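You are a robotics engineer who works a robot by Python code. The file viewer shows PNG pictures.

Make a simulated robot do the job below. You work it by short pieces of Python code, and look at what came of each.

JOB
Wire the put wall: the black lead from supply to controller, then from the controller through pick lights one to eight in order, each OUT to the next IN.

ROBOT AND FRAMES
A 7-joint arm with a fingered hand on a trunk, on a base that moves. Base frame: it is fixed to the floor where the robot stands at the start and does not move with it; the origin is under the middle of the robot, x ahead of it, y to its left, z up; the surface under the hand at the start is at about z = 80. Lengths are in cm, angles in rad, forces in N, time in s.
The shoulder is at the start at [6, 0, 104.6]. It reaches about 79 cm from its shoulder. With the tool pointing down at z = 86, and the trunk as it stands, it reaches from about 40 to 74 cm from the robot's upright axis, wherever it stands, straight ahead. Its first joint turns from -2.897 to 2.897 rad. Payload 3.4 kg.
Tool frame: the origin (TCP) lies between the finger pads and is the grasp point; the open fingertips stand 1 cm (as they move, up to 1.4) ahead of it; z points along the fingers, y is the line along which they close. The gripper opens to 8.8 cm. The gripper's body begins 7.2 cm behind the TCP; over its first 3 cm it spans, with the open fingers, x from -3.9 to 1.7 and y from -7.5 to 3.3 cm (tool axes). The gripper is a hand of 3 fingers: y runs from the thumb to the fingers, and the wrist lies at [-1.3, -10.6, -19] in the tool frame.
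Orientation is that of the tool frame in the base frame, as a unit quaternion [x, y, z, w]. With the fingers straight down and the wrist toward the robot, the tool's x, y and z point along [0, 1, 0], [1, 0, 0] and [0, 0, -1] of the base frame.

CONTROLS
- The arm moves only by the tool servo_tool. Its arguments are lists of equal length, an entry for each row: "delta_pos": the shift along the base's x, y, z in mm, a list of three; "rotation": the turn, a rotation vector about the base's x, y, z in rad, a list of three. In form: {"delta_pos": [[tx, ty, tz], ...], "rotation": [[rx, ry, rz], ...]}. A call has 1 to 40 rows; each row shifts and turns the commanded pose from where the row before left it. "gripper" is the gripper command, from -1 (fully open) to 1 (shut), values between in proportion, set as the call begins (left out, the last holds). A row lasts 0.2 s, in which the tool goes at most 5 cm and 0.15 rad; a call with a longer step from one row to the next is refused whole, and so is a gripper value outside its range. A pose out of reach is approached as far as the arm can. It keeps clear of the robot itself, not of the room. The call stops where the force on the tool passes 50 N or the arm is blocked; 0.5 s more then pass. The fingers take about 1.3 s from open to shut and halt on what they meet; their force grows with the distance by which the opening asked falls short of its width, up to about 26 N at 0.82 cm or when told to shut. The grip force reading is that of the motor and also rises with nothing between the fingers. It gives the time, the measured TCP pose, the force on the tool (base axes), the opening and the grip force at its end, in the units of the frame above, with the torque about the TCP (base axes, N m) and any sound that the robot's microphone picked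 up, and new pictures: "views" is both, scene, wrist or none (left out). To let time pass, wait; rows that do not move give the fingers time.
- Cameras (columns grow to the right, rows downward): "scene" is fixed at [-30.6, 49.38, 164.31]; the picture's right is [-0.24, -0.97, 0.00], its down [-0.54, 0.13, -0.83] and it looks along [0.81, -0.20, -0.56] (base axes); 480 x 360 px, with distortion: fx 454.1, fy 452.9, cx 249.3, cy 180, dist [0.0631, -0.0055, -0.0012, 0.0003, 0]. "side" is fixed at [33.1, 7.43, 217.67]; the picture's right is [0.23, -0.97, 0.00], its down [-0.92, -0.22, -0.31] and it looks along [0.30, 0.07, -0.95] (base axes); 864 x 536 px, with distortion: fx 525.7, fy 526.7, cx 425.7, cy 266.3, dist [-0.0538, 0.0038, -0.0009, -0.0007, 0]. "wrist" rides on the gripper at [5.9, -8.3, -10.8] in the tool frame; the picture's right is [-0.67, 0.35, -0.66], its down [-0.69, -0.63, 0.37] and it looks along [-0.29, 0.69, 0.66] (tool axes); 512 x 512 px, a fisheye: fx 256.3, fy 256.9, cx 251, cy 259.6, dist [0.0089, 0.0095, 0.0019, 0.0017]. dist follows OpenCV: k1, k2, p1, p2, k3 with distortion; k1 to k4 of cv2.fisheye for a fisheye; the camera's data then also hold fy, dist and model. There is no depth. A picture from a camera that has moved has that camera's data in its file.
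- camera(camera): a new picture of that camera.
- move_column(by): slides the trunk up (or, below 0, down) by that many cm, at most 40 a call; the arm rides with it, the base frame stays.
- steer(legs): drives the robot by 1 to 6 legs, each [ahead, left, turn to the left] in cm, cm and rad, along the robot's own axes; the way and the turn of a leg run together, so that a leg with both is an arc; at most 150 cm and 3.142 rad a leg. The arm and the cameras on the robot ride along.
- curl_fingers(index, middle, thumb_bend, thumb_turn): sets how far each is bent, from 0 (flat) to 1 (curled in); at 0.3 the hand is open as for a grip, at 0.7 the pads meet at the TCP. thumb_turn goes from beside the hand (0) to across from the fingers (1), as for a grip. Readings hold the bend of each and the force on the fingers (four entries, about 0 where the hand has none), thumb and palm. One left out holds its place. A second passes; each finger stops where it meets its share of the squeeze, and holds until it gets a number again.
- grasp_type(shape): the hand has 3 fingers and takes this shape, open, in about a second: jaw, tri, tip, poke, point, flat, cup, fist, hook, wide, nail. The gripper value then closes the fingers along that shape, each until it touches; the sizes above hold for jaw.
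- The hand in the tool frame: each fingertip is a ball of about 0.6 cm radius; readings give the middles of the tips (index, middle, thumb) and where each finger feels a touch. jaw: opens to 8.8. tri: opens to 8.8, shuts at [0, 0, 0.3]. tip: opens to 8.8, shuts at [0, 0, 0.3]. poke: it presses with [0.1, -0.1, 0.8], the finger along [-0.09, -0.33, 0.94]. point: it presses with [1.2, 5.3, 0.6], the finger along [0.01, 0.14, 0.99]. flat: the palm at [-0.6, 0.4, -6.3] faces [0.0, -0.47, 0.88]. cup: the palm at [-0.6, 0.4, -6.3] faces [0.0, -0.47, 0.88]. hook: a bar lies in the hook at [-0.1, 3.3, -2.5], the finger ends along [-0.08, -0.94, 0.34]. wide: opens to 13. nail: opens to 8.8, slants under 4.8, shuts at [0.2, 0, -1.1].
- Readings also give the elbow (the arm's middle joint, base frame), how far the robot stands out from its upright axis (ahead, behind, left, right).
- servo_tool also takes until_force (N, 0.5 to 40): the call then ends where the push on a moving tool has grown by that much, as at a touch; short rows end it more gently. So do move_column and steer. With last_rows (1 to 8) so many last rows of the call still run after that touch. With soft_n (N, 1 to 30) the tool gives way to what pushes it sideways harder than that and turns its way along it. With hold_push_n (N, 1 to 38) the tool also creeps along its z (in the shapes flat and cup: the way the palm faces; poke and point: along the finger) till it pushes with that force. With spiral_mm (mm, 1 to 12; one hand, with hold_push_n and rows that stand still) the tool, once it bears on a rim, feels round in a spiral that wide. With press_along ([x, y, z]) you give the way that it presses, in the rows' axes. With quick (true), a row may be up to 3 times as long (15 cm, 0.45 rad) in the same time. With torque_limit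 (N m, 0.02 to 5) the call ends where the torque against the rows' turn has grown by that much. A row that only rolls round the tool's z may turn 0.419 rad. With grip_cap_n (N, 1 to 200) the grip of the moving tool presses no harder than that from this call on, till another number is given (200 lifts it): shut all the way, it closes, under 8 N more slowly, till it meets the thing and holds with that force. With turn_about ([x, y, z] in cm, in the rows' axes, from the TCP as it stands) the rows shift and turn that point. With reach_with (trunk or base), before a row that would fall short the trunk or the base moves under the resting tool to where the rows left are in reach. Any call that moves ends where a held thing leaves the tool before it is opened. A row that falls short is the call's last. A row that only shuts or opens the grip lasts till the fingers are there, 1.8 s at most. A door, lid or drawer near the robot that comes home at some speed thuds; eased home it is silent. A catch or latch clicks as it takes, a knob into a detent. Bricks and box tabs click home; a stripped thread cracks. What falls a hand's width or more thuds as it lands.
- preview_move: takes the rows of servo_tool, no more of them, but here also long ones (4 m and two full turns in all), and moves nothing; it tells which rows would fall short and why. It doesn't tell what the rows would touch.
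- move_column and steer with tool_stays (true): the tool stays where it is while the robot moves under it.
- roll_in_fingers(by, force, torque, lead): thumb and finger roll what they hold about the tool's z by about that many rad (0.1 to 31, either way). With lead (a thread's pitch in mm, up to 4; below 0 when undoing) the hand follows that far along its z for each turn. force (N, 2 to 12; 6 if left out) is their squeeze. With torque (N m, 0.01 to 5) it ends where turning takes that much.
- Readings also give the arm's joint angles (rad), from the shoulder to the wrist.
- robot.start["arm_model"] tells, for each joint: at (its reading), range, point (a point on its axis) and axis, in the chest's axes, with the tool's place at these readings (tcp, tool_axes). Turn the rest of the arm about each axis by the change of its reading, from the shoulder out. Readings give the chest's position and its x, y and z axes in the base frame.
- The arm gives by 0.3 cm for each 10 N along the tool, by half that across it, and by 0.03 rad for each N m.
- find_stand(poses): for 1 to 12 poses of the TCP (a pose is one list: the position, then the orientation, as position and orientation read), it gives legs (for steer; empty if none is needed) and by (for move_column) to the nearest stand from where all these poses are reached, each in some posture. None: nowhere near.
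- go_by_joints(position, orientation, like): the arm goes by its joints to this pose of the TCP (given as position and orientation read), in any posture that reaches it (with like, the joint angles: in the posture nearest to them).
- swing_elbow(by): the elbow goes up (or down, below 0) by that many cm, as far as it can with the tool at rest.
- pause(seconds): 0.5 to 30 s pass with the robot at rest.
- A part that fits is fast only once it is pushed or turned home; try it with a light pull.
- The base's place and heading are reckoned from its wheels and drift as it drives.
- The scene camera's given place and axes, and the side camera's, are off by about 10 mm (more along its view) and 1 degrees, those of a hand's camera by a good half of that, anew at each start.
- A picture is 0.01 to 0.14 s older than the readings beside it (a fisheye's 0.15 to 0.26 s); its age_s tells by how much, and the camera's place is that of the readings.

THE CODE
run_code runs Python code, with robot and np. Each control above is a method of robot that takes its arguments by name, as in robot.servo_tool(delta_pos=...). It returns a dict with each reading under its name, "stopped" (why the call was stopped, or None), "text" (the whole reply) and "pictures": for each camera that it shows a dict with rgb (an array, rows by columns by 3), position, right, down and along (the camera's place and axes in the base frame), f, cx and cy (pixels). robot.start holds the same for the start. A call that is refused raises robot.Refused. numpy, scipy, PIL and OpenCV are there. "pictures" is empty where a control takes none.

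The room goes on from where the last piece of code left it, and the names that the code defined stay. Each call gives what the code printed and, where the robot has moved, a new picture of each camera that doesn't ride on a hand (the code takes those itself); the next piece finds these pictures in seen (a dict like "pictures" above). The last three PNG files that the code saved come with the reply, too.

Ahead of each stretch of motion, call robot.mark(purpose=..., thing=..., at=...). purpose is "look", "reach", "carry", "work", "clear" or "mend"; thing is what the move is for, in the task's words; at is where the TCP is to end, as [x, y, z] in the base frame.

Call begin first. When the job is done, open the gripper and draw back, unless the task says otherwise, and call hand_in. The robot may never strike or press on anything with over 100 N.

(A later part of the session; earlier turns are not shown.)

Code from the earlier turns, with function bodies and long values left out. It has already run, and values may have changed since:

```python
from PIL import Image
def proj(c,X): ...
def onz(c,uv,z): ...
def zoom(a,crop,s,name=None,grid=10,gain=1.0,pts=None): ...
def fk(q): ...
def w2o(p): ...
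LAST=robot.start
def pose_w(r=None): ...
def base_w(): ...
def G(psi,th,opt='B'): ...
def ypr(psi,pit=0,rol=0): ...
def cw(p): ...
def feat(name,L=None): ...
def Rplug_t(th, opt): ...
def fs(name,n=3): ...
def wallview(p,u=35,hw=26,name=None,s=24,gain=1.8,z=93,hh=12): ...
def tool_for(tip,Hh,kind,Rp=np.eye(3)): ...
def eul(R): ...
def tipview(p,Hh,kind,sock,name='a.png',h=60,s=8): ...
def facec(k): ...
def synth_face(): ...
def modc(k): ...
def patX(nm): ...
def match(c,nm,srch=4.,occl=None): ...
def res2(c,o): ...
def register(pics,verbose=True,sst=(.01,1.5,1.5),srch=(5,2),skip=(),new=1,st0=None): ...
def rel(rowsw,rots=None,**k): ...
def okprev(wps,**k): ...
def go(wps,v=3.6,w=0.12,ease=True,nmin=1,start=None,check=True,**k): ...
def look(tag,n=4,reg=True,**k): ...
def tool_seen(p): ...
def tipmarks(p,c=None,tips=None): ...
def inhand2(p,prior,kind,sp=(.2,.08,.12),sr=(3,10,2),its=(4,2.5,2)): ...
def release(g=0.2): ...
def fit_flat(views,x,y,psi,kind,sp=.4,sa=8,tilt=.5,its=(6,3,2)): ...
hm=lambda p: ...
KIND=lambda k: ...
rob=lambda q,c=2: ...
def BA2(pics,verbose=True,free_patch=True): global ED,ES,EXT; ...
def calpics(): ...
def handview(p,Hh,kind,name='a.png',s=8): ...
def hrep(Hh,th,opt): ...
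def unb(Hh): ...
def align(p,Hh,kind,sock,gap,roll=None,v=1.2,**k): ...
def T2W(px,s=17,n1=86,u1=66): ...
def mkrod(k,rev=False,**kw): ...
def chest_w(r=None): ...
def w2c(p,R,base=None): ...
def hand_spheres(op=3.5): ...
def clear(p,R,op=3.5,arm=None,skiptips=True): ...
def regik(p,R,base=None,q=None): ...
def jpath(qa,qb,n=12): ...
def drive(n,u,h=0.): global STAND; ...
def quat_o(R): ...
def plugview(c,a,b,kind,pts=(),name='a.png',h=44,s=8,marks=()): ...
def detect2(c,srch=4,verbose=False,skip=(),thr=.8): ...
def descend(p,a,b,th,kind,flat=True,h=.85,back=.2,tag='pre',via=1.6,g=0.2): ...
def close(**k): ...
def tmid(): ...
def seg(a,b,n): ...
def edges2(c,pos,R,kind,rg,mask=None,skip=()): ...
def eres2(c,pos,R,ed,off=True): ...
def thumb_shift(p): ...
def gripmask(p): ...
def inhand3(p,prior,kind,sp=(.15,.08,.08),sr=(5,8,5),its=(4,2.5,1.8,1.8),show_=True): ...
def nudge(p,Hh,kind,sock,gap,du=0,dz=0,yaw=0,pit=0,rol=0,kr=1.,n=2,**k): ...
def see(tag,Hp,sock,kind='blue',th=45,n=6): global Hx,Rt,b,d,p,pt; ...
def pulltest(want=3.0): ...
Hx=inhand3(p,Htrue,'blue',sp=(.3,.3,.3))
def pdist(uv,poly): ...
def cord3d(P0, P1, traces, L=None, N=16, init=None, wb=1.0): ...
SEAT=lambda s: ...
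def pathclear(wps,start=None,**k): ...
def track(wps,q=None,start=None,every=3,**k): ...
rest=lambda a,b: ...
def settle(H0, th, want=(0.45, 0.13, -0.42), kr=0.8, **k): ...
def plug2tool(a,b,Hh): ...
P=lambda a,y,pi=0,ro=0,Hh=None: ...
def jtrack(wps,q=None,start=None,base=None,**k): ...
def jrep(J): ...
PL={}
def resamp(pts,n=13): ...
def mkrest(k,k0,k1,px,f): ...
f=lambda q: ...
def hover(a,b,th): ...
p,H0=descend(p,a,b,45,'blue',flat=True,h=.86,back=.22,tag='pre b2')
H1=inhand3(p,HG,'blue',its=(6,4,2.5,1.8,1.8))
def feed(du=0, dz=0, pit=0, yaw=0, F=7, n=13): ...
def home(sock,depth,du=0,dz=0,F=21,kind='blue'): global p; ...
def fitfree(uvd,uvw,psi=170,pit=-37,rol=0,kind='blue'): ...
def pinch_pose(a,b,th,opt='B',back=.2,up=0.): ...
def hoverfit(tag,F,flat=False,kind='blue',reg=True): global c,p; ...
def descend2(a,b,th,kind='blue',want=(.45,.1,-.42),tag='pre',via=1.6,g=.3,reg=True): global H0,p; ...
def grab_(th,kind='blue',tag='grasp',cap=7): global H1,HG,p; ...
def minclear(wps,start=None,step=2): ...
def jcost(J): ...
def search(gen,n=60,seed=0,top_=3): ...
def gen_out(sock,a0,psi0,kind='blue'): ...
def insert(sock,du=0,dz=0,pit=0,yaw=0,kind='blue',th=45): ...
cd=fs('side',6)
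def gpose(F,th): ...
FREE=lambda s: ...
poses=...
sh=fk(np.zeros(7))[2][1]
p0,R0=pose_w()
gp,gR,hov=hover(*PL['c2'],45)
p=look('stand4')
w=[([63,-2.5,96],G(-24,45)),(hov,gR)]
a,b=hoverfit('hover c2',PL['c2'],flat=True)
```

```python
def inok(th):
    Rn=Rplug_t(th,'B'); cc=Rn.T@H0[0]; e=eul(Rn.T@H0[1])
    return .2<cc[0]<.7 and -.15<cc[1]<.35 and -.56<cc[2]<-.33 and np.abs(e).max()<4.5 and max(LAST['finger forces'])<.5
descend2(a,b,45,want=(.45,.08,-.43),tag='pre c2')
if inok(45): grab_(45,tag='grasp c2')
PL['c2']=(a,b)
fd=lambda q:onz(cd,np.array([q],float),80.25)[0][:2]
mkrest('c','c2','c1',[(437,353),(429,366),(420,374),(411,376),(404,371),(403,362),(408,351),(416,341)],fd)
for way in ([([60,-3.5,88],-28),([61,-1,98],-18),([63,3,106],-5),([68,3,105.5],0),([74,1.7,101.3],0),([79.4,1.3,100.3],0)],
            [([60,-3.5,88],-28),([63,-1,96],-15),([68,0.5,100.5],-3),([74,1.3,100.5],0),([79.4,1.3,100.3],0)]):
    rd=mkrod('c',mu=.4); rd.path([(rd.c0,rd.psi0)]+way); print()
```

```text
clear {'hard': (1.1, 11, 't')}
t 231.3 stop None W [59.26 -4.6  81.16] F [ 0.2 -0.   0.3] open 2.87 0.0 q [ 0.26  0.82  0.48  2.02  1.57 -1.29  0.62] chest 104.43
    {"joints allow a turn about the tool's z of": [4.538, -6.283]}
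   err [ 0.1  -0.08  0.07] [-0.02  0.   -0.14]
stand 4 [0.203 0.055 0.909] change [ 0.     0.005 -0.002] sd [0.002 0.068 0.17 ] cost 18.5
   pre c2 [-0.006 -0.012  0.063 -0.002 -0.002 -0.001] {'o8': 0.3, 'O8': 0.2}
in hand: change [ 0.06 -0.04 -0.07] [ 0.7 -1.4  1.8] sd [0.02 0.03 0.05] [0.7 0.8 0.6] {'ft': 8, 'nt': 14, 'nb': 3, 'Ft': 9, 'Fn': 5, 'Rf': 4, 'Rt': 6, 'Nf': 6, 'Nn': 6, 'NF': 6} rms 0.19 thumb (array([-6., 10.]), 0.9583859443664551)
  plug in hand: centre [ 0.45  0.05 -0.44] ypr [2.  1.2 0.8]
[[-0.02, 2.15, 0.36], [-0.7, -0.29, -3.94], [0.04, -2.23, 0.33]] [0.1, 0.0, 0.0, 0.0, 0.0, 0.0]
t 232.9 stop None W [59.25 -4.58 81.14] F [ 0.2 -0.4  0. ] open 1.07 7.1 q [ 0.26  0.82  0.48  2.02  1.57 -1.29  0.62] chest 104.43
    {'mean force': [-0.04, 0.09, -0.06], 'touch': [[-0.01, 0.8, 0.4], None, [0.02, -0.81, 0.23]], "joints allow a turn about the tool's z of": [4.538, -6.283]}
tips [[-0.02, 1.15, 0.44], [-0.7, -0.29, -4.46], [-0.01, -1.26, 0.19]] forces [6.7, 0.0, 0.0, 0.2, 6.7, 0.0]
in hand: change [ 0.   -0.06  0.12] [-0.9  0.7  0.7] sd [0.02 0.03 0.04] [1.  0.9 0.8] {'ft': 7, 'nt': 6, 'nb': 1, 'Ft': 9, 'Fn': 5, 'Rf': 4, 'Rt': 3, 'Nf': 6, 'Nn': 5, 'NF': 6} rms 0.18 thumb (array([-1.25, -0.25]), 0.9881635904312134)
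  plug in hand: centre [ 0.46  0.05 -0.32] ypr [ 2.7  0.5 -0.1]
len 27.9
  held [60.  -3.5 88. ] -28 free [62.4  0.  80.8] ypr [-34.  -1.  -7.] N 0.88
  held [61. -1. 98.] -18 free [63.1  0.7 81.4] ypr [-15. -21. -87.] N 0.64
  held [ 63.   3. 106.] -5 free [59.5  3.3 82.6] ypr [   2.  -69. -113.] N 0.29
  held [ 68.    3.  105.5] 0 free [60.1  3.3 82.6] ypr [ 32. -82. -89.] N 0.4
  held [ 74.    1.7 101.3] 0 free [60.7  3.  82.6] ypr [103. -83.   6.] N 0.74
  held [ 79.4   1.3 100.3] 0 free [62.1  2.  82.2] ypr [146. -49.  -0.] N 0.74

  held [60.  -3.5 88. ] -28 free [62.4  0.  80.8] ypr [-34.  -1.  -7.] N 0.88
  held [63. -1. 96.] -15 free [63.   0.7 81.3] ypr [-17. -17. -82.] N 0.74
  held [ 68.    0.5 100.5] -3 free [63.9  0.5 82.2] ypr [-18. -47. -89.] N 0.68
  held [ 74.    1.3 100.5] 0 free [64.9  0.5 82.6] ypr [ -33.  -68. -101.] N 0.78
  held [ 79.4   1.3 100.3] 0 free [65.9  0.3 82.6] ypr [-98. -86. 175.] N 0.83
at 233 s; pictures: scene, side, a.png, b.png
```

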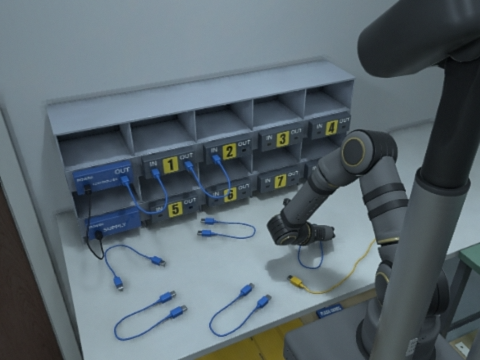

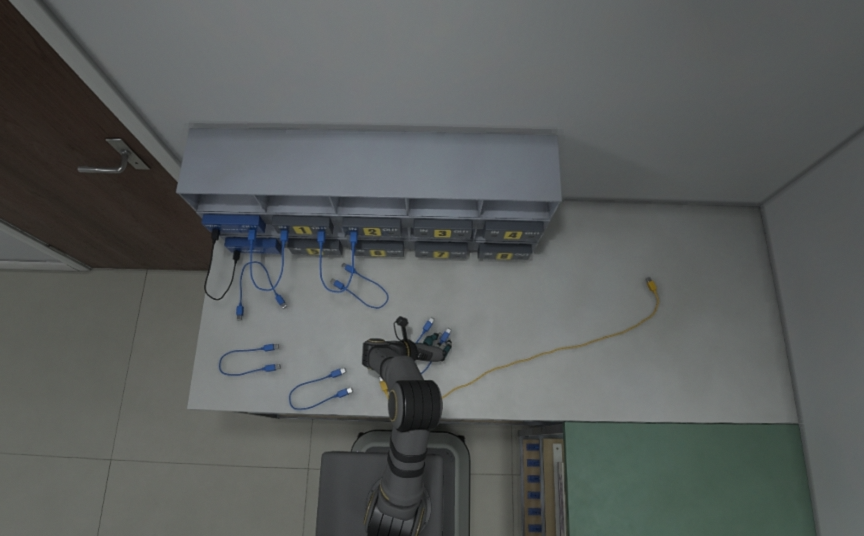

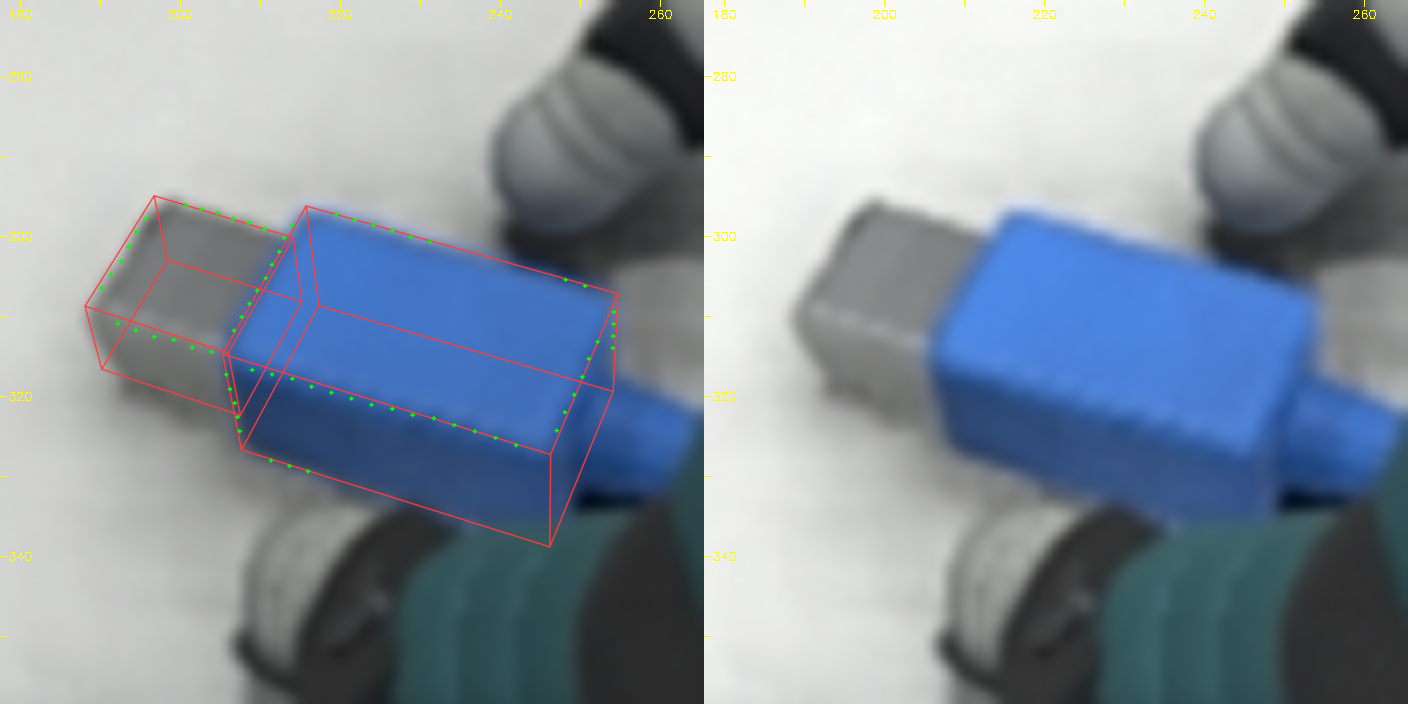

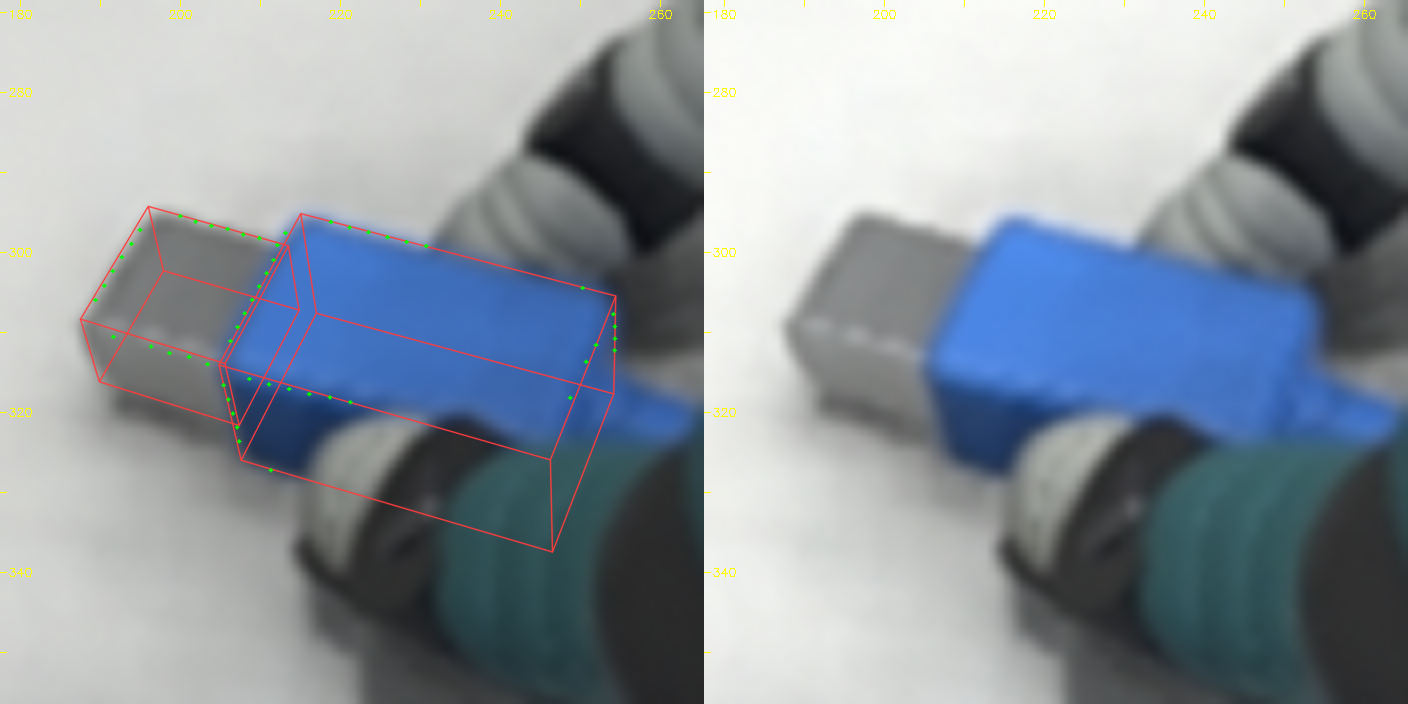

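```python
HG=(Rplug_t(45,'B')@np.array([.45,.1,-.40]),H0[1])
def gen_in(rs):
    par=[rs.uniform(60,64),rs.uniform(-3,0),rs.uniform(-28,-12),rs.uniform(62,64),rs.uniform(1.5,5),rs.uniform(107.6,108.6),rs.uniform(-20,0),rs.uniform(-10,0)]
    return [P([60,-4,87],-30),P([par[0],par[1],98],par[2]),P(par[3:6],par[6]),P([68.5,(par[4]+1.3)/2+.5,105.3],par[7]),P([74,1.6,101.3],0),tool_for(feat('I3')-[1.2,0,0],H1,'blue')],par
out=search(gen_in,n=30); print(out[0][3]['Q'][::2].round(2))
par=out[0][2]
for mu in (.3,.7):
    rd=mkrod('c',mu=mu); rd.path([(rd.c0,rd.psi0),([60,-4,87],-30),([par[0],par[1],98],par[2]),(par[3:6],par[6]),([68.5,(par[4]+1.3)/2+.5,105.3],par[7]),([74,1.6,101.3],0),([79.4,1.3,100.3],0)])
```

```text
2.11 [ 64.  -1. -19.  63.   4. 108. -12.  -8.]
n 15 len 2.09 vmax 0.15 lim 0.51 err 0.0 q [ 0.33  0.62  0.66  1.55  1.64 -1.1  -0.3 ] elbow z min 16.0
    {'hard': 4.3}
2.13 [ 62.  -0. -23.  63.   2. 108. -14.  -8.]
n 15 len 2.11 vmax 0.15 lim 0.51 err 0.0 q [ 0.33  0.62  0.66  1.55  1.64 -1.1  -0.3 ] elbow z min 16.0
    {'hard': 4.2}
2.14 [ 61.  -1. -26.  64.   4. 108. -12.  -9.]
n 15 len 2.12 vmax 0.14 lim 0.5 err 0.0 q [ 0.33  0.62  0.66  1.55  1.64 -1.1  -0.3 ] elbow z min 16.0
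    {'hard': 4.3}
[[ 0.26  0.82  0.48  2.02  1.57 -1.29  0.62]
 [ 0.28  0.7   0.53  2.05  1.65 -1.3   0.53]
 [ 0.33  0.51  0.61  2.05  1.75 -1.3   0.32]
 [ 0.36  0.37  0.67  1.98  1.82 -1.27  0.09]
 [ 0.38  0.19  0.76  1.92  1.98 -1.3  -0.14]
 [ 0.39  0.15  0.78  1.88  2.   -1.27 -0.24]
 [ 0.38  0.39  0.73  1.75  1.79 -1.17 -0.24]
 [ 0.35  0.57  0.67  1.61  1.66 -1.09 -0.28]]
  held [60. -4. 87.] -30 free [62.3 -0.  80.7] ypr [-34.  -0.  -1.] N 0.91
  held [63.737 -1.158 98.   ] -19.42987515160067 free [63.3  0.7 81.6] ypr [-21. -27. -84.] N 0.7
  held [ 63.18    4.055 107.912] -12.035578755678163 free [57.   6.  83.2] ypr [ 41. -83. -91.] N 0.02
  held [ 68.5     3.178 105.3  ] -7.9015625102487785 free [58.6  5.7 82.6] ypr [103. -83. -12.] N 0.38
  held [ 74.    1.6 101.3] 0 free [59.3  4.8 82.4] ypr [121. -59.  -1.] N 0.69
  held [ 79.4   1.3 100.3] 0 free [61.7  4.7 82. ] ypr [144. -43.  -1.] N 0.62
  held [60. -4. 87.] -30 free [62.3 -0.  80.7] ypr [-34.  -0.  -1.] N 0.91
  held [63.737 -1.158 98.   ] -19.42987515160067 free [63.3  0.7 81.6] ypr [-21. -27. -84.] N 0.7
  held [ 63.18    4.055 107.912] -12.035578755678163 free [57.3  5.8 83.2] ypr [  31.  -83. -101.] N 0.02
  held [ 68.5     3.178 105.3  ] -7.9015625102487785 free [58.4  5.6 82.6] ypr [111. -82.  -5.] N 0.37
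  held [ 74.    1.6 101.3] 0 free [59.   4.7 82.4] ypr [123. -58.   0.] N 0.67
  held [ 79.4   1.3 100.3] 0 free [60.2  4.7 81.9] ypr [153. -39.  -1.] N 0.48
at 233 s; pictures: none, as the robot has not moved
```

```python
wps=out[0][1]
robot.mark(purpose='carry',thing='third blue lead to pick light 3 IN',at=w2o(wps[-1][0]).tolist())
go(wps,v=2.2,grip_cap_n=13.5)
see('pre I3',H1,'I3')
_=handview(p,Hx,'blue','b.png')
```

```text
t 238.2 stop None W [ 76.52   1.52 100.56] F [-0.8  0.4 -0.1] open 0.98 13.7 q [ 0.32  0.62  0.65  1.54  1.66 -1.09 -0.31] chest 104.41
    {'touch': [[0.06, 0.78, 0.3], None, [0.04, -0.83, 0.2]], "joints allow a turn about the tool's z of": [4.363, -6.283]}
   err [-0.05  0.23 -0.03] [ 0.24  0.11 -0.04]
stand 4 [0.202 0.064 0.896] change [-0.001  0.009 -0.013] sd [0.002 0.062 0.138] cost 26.6
   pre I3 [-0.015  0.117 -0.016  0.002  0.     0.   ] {'o2': 0.1, 'O2': 0.6, 'L3': 0.0, 'i3': 0.3, 'o3': 0.3, 'I3': 0.5, 'O3': 0.3, 'L4': 0.3, 'i4': 0.3, 'I4': 0.3, 'o6': 0.2, 'O6': 0.5, 'i7': 0.3, 'I7': 0.3, 'L8': 0.3}
in hand: change [ 0.02 -0.09  0.04] [-1.4 -1.1 -1.4] sd [0.02 0.03 0.04] [1.3 1.1 0.9] {'ft': 7, 'nt': 5, 'nb': 1, 'Ft': 9, 'Fn': 2, 'Rf': 4, 'Rt': 3, 'Nf': 0, 'Nn': 6, 'NF': 3} rms 0.32 thumb (array([-0.75, -1.25]), 0.9782661199569702)
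  plug in hand: centre [ 0.47  0.01 -0.36] ypr [ 1.3  1.7 -1.5]
tip - socket [-1.18  0.08 -0.05] plug ypr [-1.4  1.1 -1.3] | tool seen - read [ 0.07 -0.14 -0.03]
[[0.09, 1.12, 0.37], [-0.76, -0.2, -4.94], [0.01, -1.24, 0.13]] [12.3, 0.1, 0.1, 0.1, 12.3, 0.1]
at 239 s; pictures: scene, side, a.png, b.png
```

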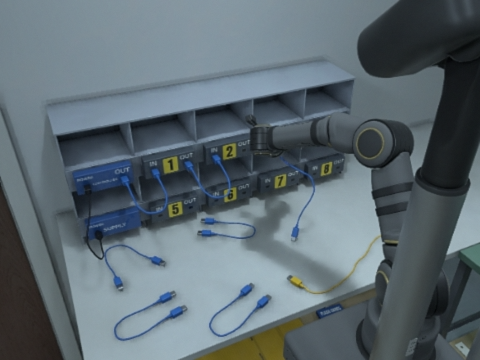

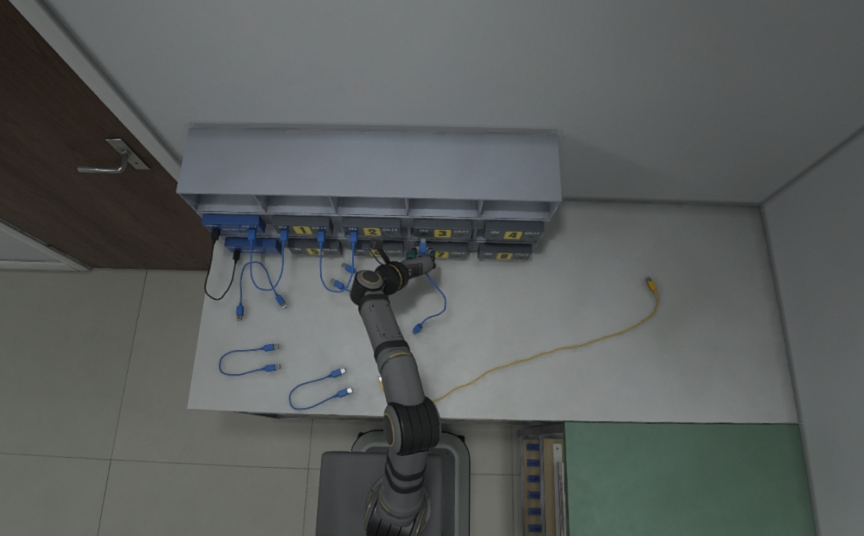

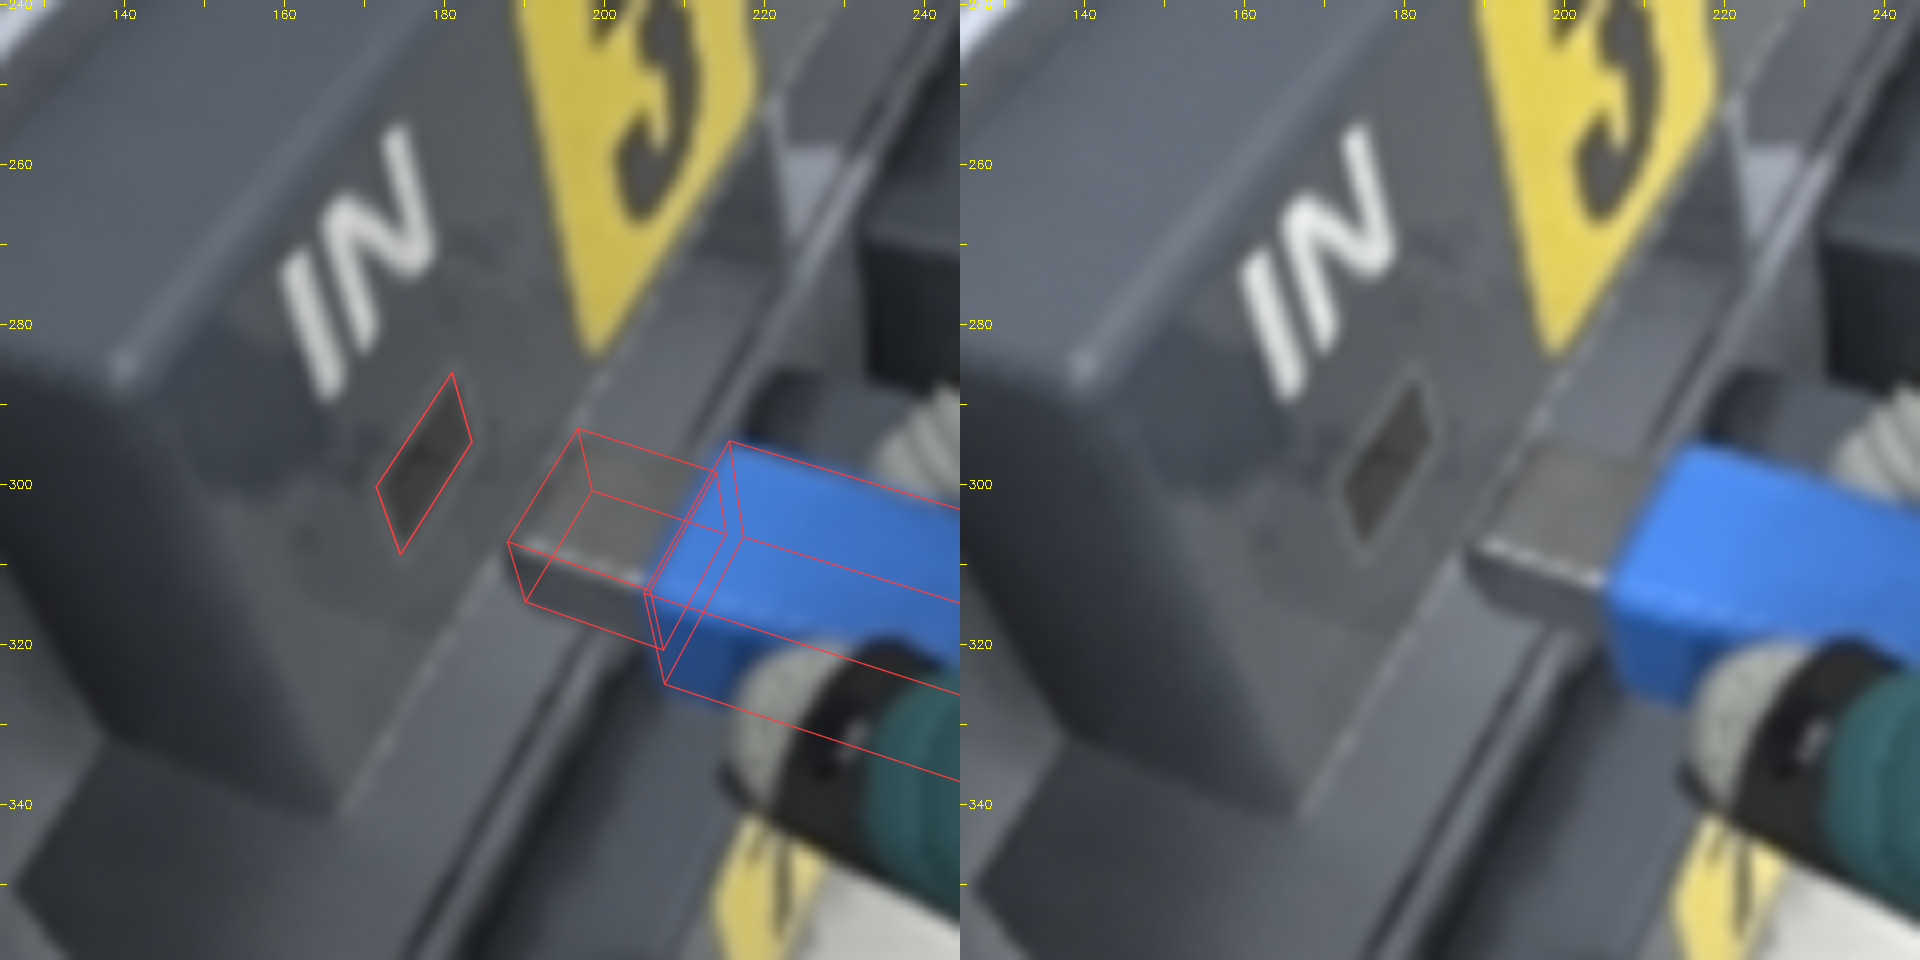

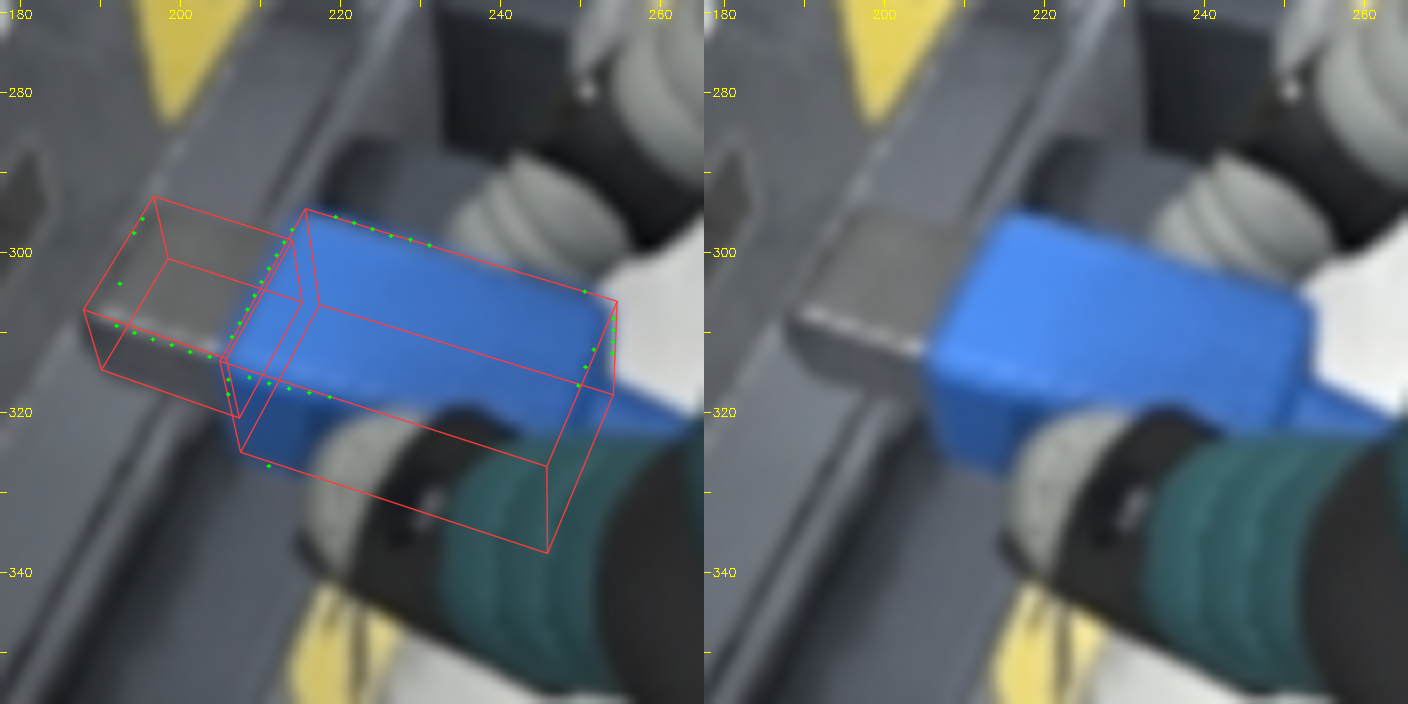

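```python
robot.mark(purpose='work',thing='third blue lead plug into pick light 3 IN',at=w2o(tool_for(feat('I3')+[1.2,0,0],Hx,'blue')[0]).tolist())
nudge(p,Hx,'blue','I3',.3,du=-.06,dz=-.06,yaw=-1,n=3,kr=.7)
see('I3 gap',Hx,'I3')
```

```text
nudge [ 0.88 -0.16  0.03] [0.9 0.7 0.3]
t 240.4 stop None W [ 77.35   1.27 100.65] F [ 0.4 -0.6 -0.4] open 0.98 13.9 q [ 0.32  0.65  0.65  1.48  1.68 -1.09 -0.35] chest 104.41
    {'touch': [[0.12, 0.83, 0.27], None, [-0.08, -0.74, 0.26]], "joints allow a turn about the tool's z of": [4.363, -6.283]}
stand 4 [0.202 0.064 0.92 ] change [-0.    -0.     0.024] sd [0.002 0.054 0.119] cost 36.1
   I3 gap [-0.008 -0.045 -0.041 -0.    -0.002  0.   ] {'o2': 0.1, 'O2': 0.6, 'L3': 0.0, 'i3': 0.3, 'o3': 0.4, 'O3': 0.5, 'L4': 0.2, 'i4': 0.6, 'I4': 0.8, 'o6': 0.2, 'O6': 0.5, 'i7': 0.4}
in hand: change [ 0.01 -0.04  0.09] [ 1.3 -3.6  1.9] sd [0.02 0.03 0.04] [1.1 1.2 0.8] {'ft': 7, 'nt': 4, 'nb': 2, 'Ft': 9, 'Fn': 4, 'Rf': 4, 'Rt': 1, 'Nf': 4, 'Nn': 6, 'NF': 5} rms 0.27 thumb (array([-0.75, -1.25]), 0.9750418663024902)
  plug in hand: centre [ 0.46  0.06 -0.31] ypr [ 3.2  5.2 -0.3]
tip - socket [-0.4   0.09  0.13] plug ypr [0.6 4.  0.7] | tool seen - read [ 0.03  0.09 -0.1 ]
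[[0.09, 1.12, 0.37], [-0.76, -0.2, -4.94], [0.01, -1.24, 0.13]] [12.3, 0.1, 0.0, 0.0, 12.3, 0.0]
at 241 s; pictures: scene, side, a.png
```

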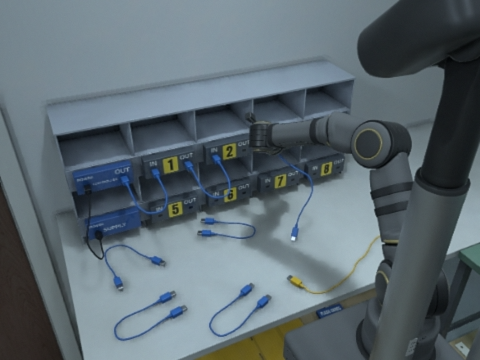

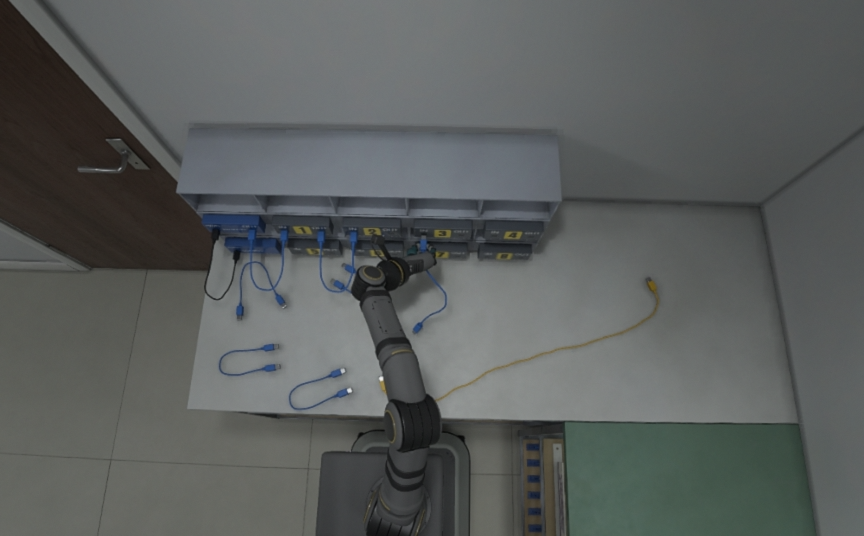

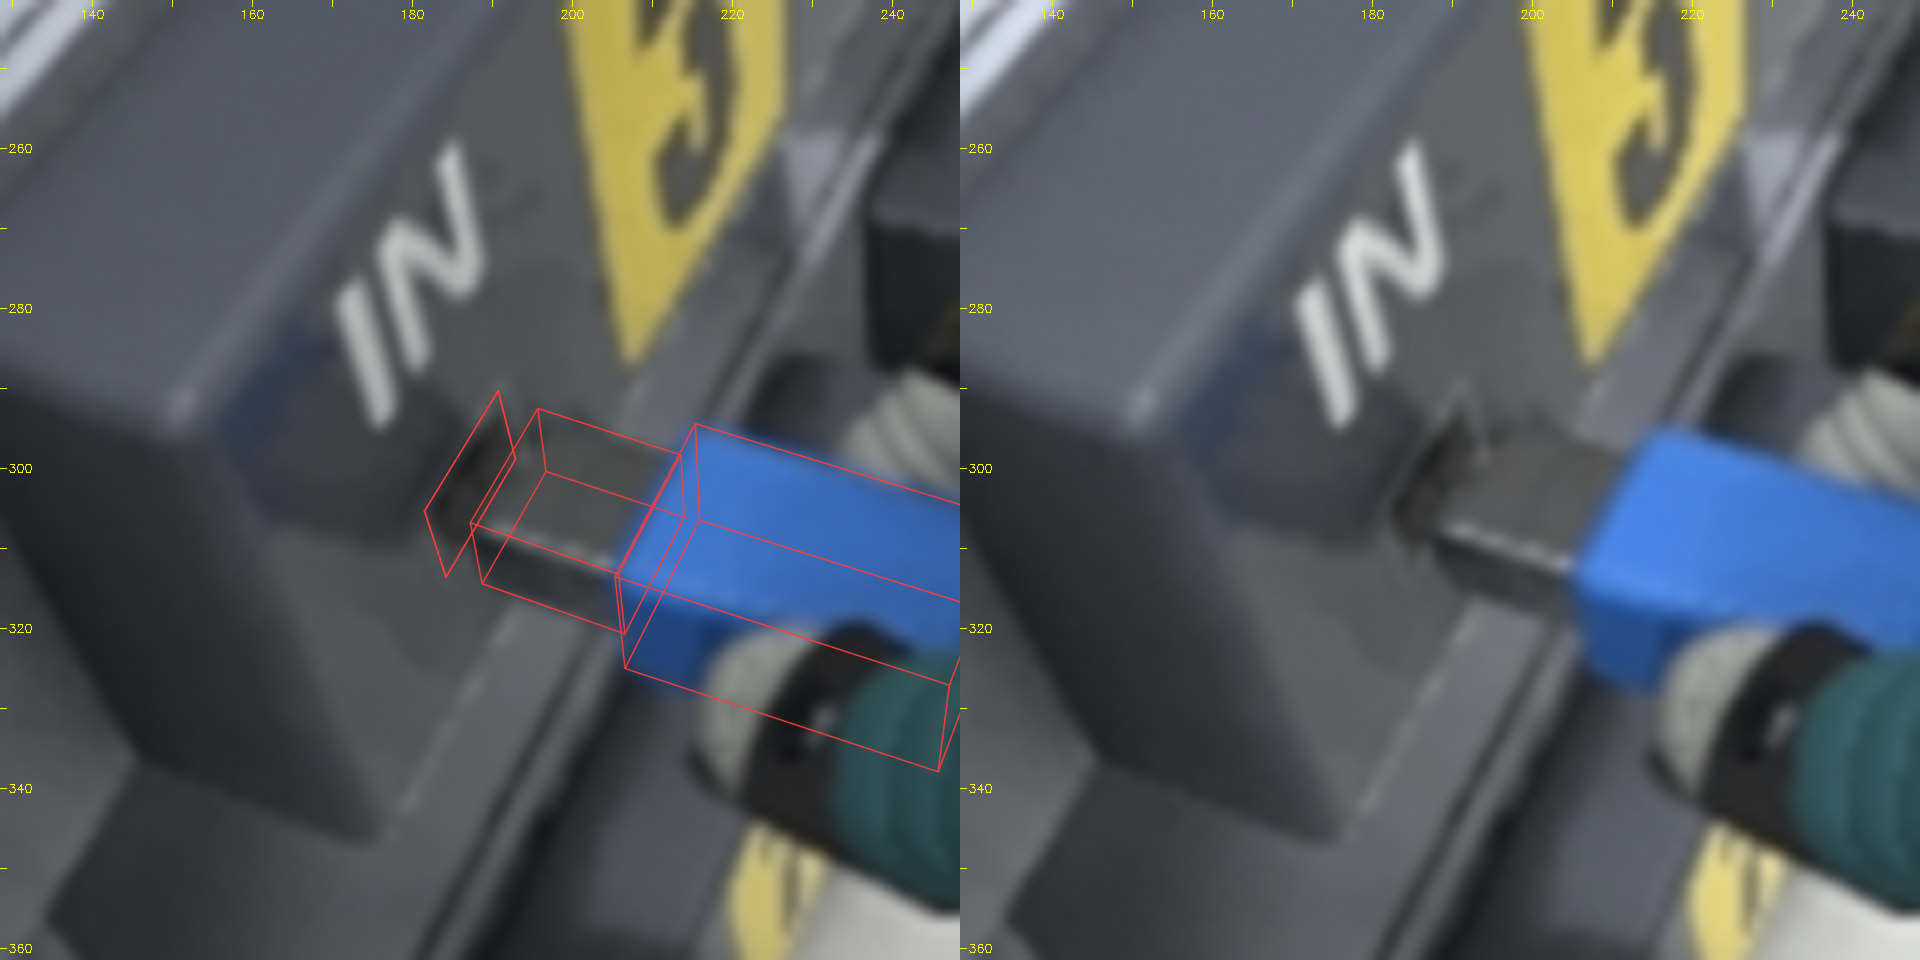

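```python
insert('I3',du=-.04,dz=-.03,pit=-1)
```

```text
t 244.4 stop stopped in row 15: the force on the tool changed by as much as was asked; the commanded pose now lies on the row's line, as far along as the tool got W [ 78.74   1.18 100.78] F [-4.9  0.9 -0.2] open 1.06 13.3 q [ 0.3   0.7   0.65  1.38  1.7  -1.12 -0.43] chest 104.41
    {'touch': [[0.0, 0.81, 0.25], None, [-0.04, -0.76, 0.21]], "joints allow a turn about the tool's z of": [1.222, -2.094], 'stopped in row 15': "the force on the tool changed by as much as was asked; the commanded pose now lies on the row's line, as far along as the tool got"}
stand 4 [0.202 0.055 0.897] change [ 0.    -0.009 -0.023] sd [0.001 0.048 0.107] cost 40.4
   I3 fed [ 0.046 -0.018 -0.045 -0.     0.    -0.001] {'o2': 0.2, 'O2': 0.5, 'L3': 0.3, 'i3': 0.3, 'o3': 0.3, 'L4': 0.6, 'i4': 0.4, 'O6': 0.2, 'i7': 0.5, 'I7': 0.2}
in hand: change [-0.11 -0.05  0.06] [-1.9  3.4  0.8] sd [0.01 0.03 0.04] [1.2 1.1 0.8] {'ft': 7, 'nt': 5, 'nb': 1, 'Ft': 9, 'Fn': 4, 'Rf': 4, 'Rt': 4, 'Nf': 4, 'Nn': 3, 'NF': 1} rms 0.25 thumb (array([ 0.5 , -0.25]), 0.9750028252601624)
  plug in hand: centre [ 0.33  0.04 -0.35] ypr [ 3.9  1.7 -2.3]
tip - socket [ 0.68 -0.04 -0.01] plug ypr [ 1.2 -0.8 -1.1] | tool seen - read [-0.17  0.02 -0.13]
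[[-0.05, 1.03, 0.27], [-0.76, -0.2, -4.94], [0.01, -1.24, 0.13]] [12.6, 0.0, 0.0, 0.1, 13.0, 0.1]
t 247.3 stop stopped in row 12: the force on the tool changed by as much as was asked; the commanded pose now lies on the row's line, as far along as the tool got W [ 79.36   1.2  100.67] F [-7.3  0.7  3. ] open 0.84 26.5 q [ 0.28  0.74  0.64  1.33  1.69 -1.13 -0.45] chest 104.5
    {'touch': [[-0.02, 0.74, 0.24], None, [-0.2, -0.86, 0.23]], "joints allow a turn about the tool's z of": [1.047, -2.094], 'heard': 'snap', 'stopped in row 12': "the force on the tool changed by as much as was asked; the commanded pose now lies on the row's line, as far along as the tool got"}
t 248.4 stop None W [ 79.21   1.12 100.63] F [4.3 0.4 1.8] open 0.83 26.2 q [ 0.29  0.72  0.64  1.36  1.69 -1.12 -0.43] chest 104.36
    {'mean force': [4.54, 0.57, 1.88], 'touch': [[0.09, 0.82, 0.35], None, [-0.11, -0.76, 0.24]], "joints allow a turn about the tool's z of": [1.222, -2.094]}
PULL 0.64 [ 4.6 -0.4  1.9] None
stand 4 [0.203 0.052 0.881] change [ 0.    -0.002 -0.015] sd [0.001 0.044 0.099] cost 43.8
   I3 home [ 0.025 -0.019  0.036 -0.     0.001 -0.001] {'o2': 0.2, 'O2': 0.6, 'L3': 0.2, 'i3': 0.2, 'o3': 0.0, 'L4': 0.1, 'i4': 0.7, 'i7': 0.3}
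at 248 s; pictures: scene, side, b.png, a.png
```

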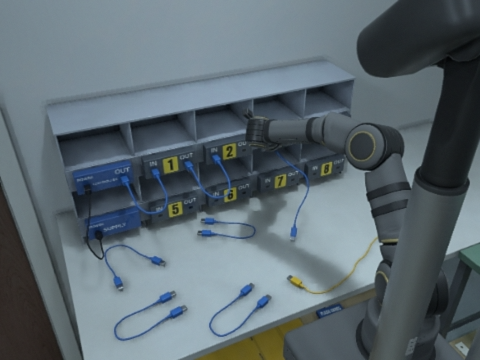

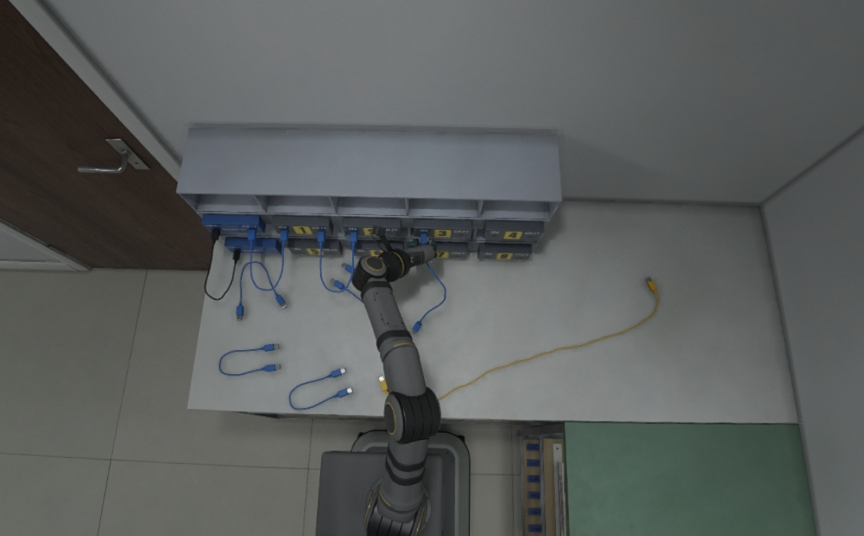

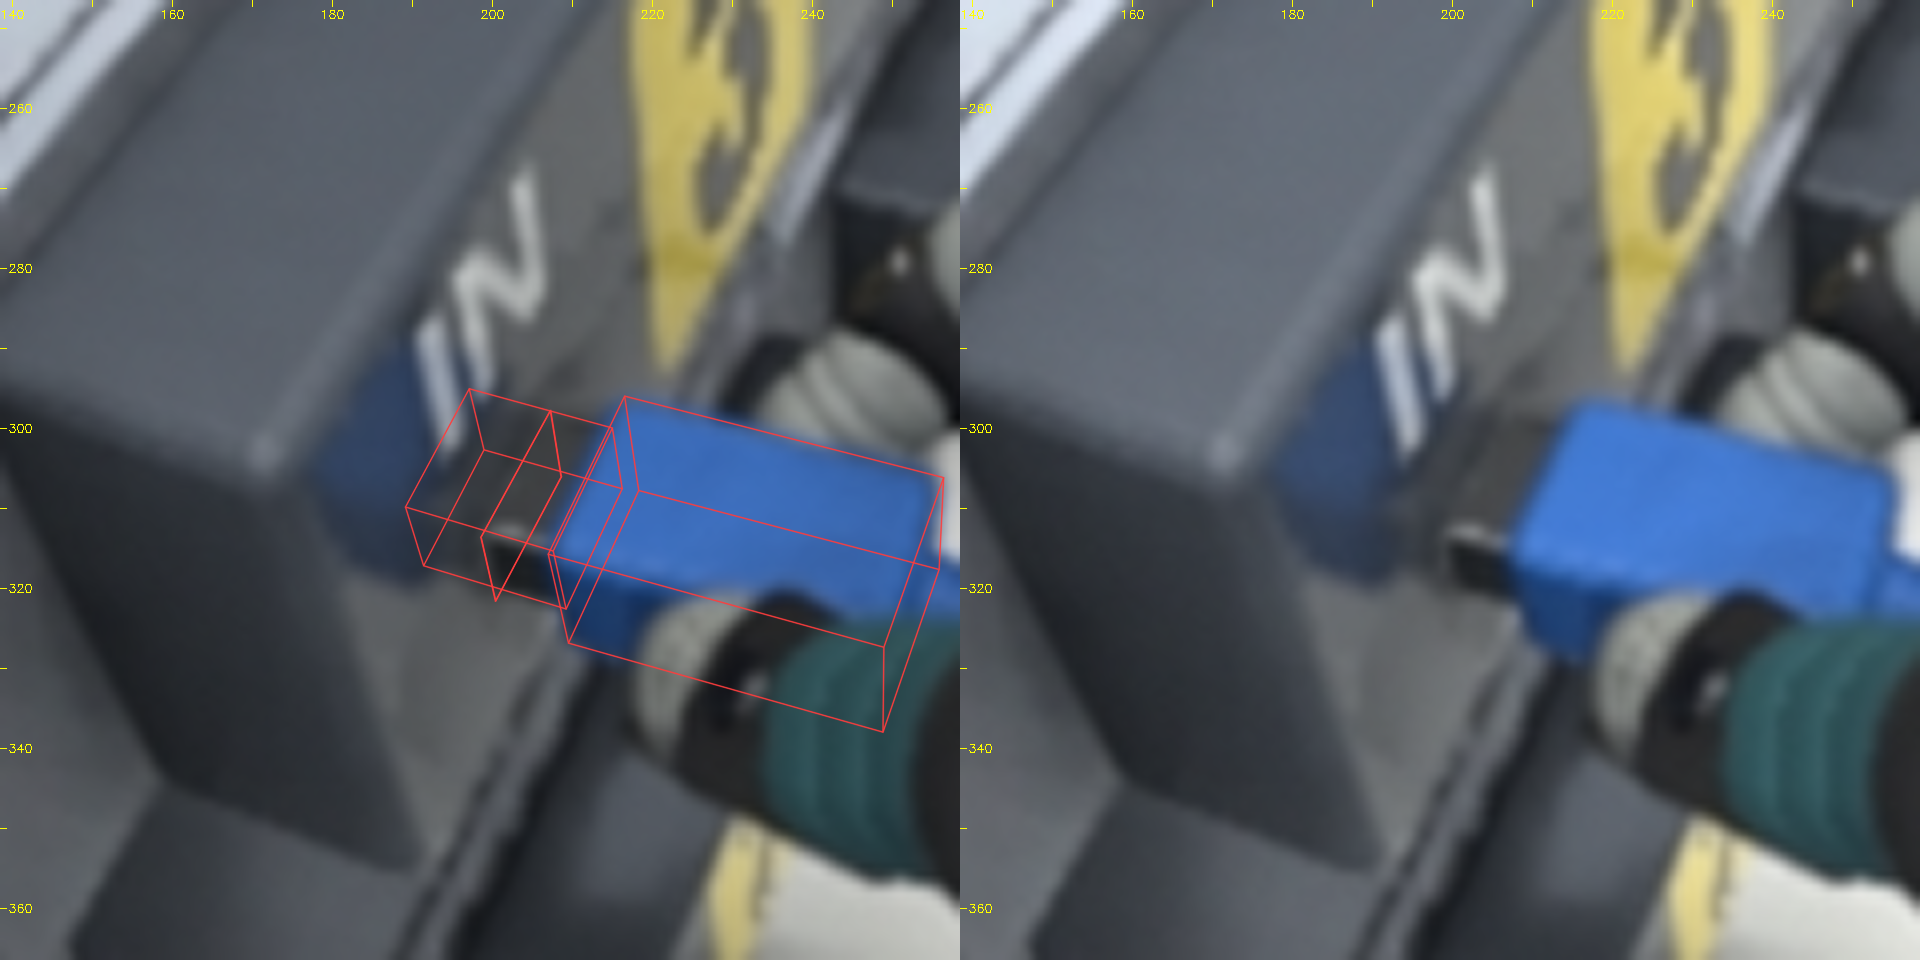

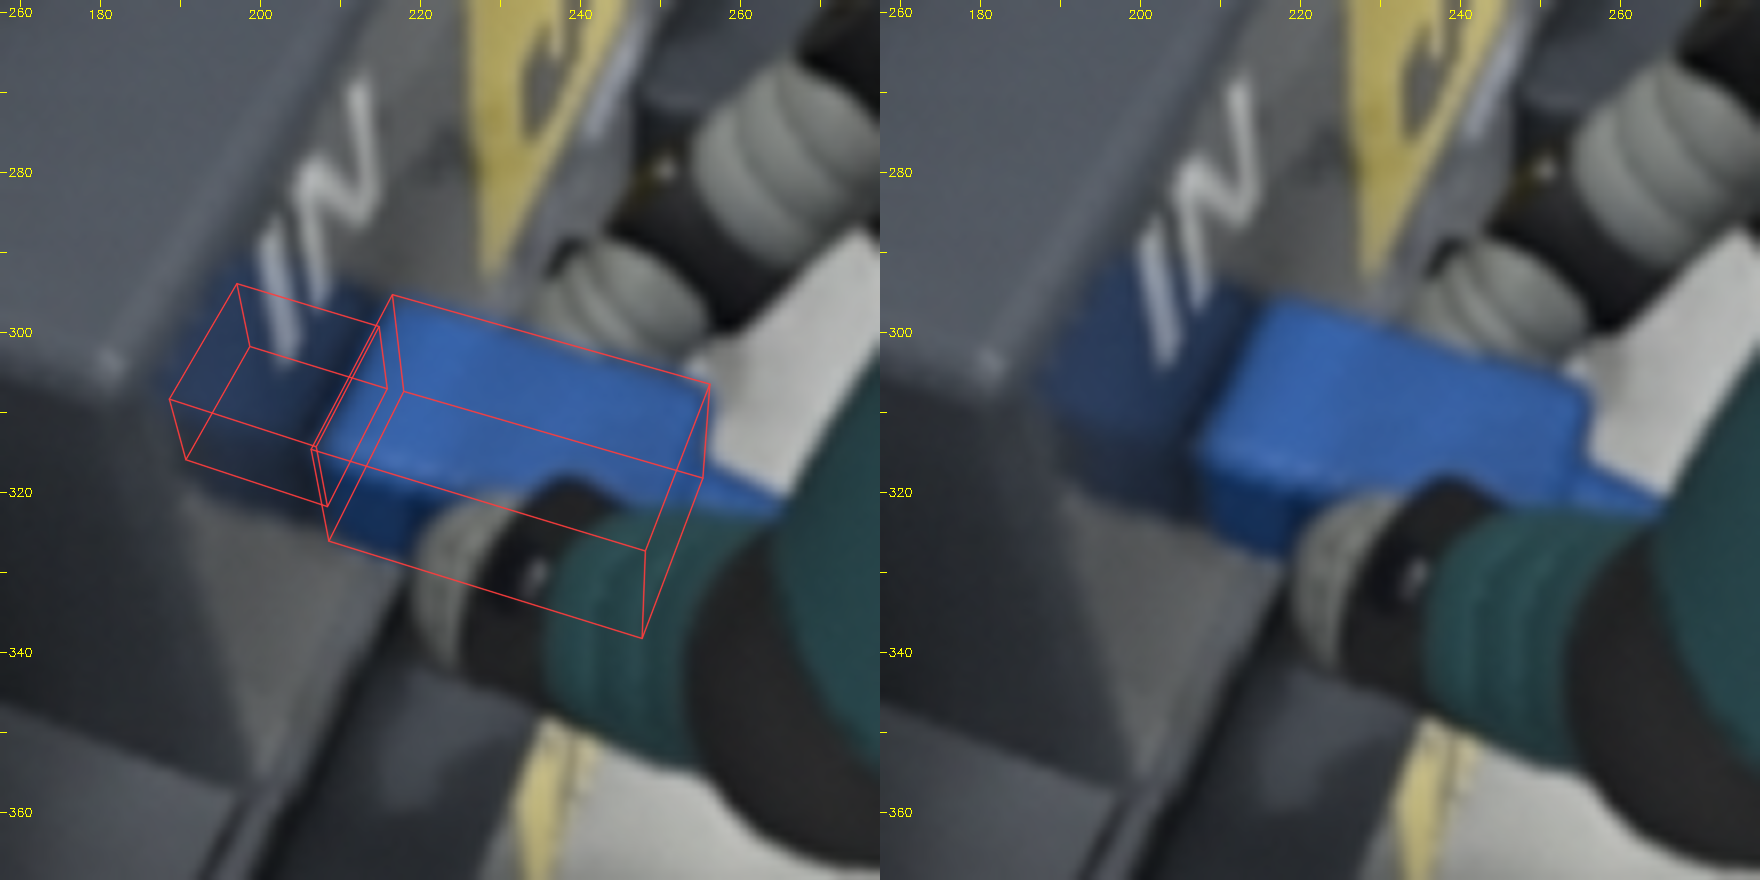

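```python
robot.mark(purpose='clear',thing='third blue lead plug in pick light 3 IN',at=w2o(pose_w()[0]).tolist())
release(0.2)
cd=fs('side',6); cs=fs('scene',4)
p=look('I3 released',n=4); c=cw(p)
X=onz(cd,np.array([[417,327]]),81.8)[0]; print(X,proj(c,X),proj(cs,X))
i1=zoom(cd['flt'],(390,240,470,350),8,gain=1.6); i2=zoom(p['flt'],(300,292,476,512),4,gain=1.2,grid=10); i3=zoom(cs['flt'],(260,145,330,255),8,gain=1.6)
Image.fromarray(np.hstack([i1,i2,i3])).save('a.png')
```

```text
t 251.2 stop None W [ 79.19   1.1  100.71] F [ 0.6 -0.7 -0.4] open 3.66 0.1 q [ 0.29  0.72  0.64  1.35  1.69 -1.12 -0.44] chest 104.41
    {'mean force': [0.61, 0.5, 0.4], "joints allow a turn about the tool's z of": [1.047, -2.094]}
stand 4 [0.202 0.049 0.901] change [-0.    -0.003  0.019] sd [0.001 0.045 0.102] cost 37.0
   I3 released [-0.055 -0.017  0.002  0.001 -0.    -0.001] {'o2': 0.4, 'O2': 0.7, 'L3': 1.0, 'i3': 0.4, 'o3': 0.5, 'L4': 0.8, 'i4': 0.5, 'i7': 0.4}
[61.643  2.627 81.8  ] [[375.359 442.666]] [[293.893 232.223]]
at 251 s; pictures: scene, side, a.png
```

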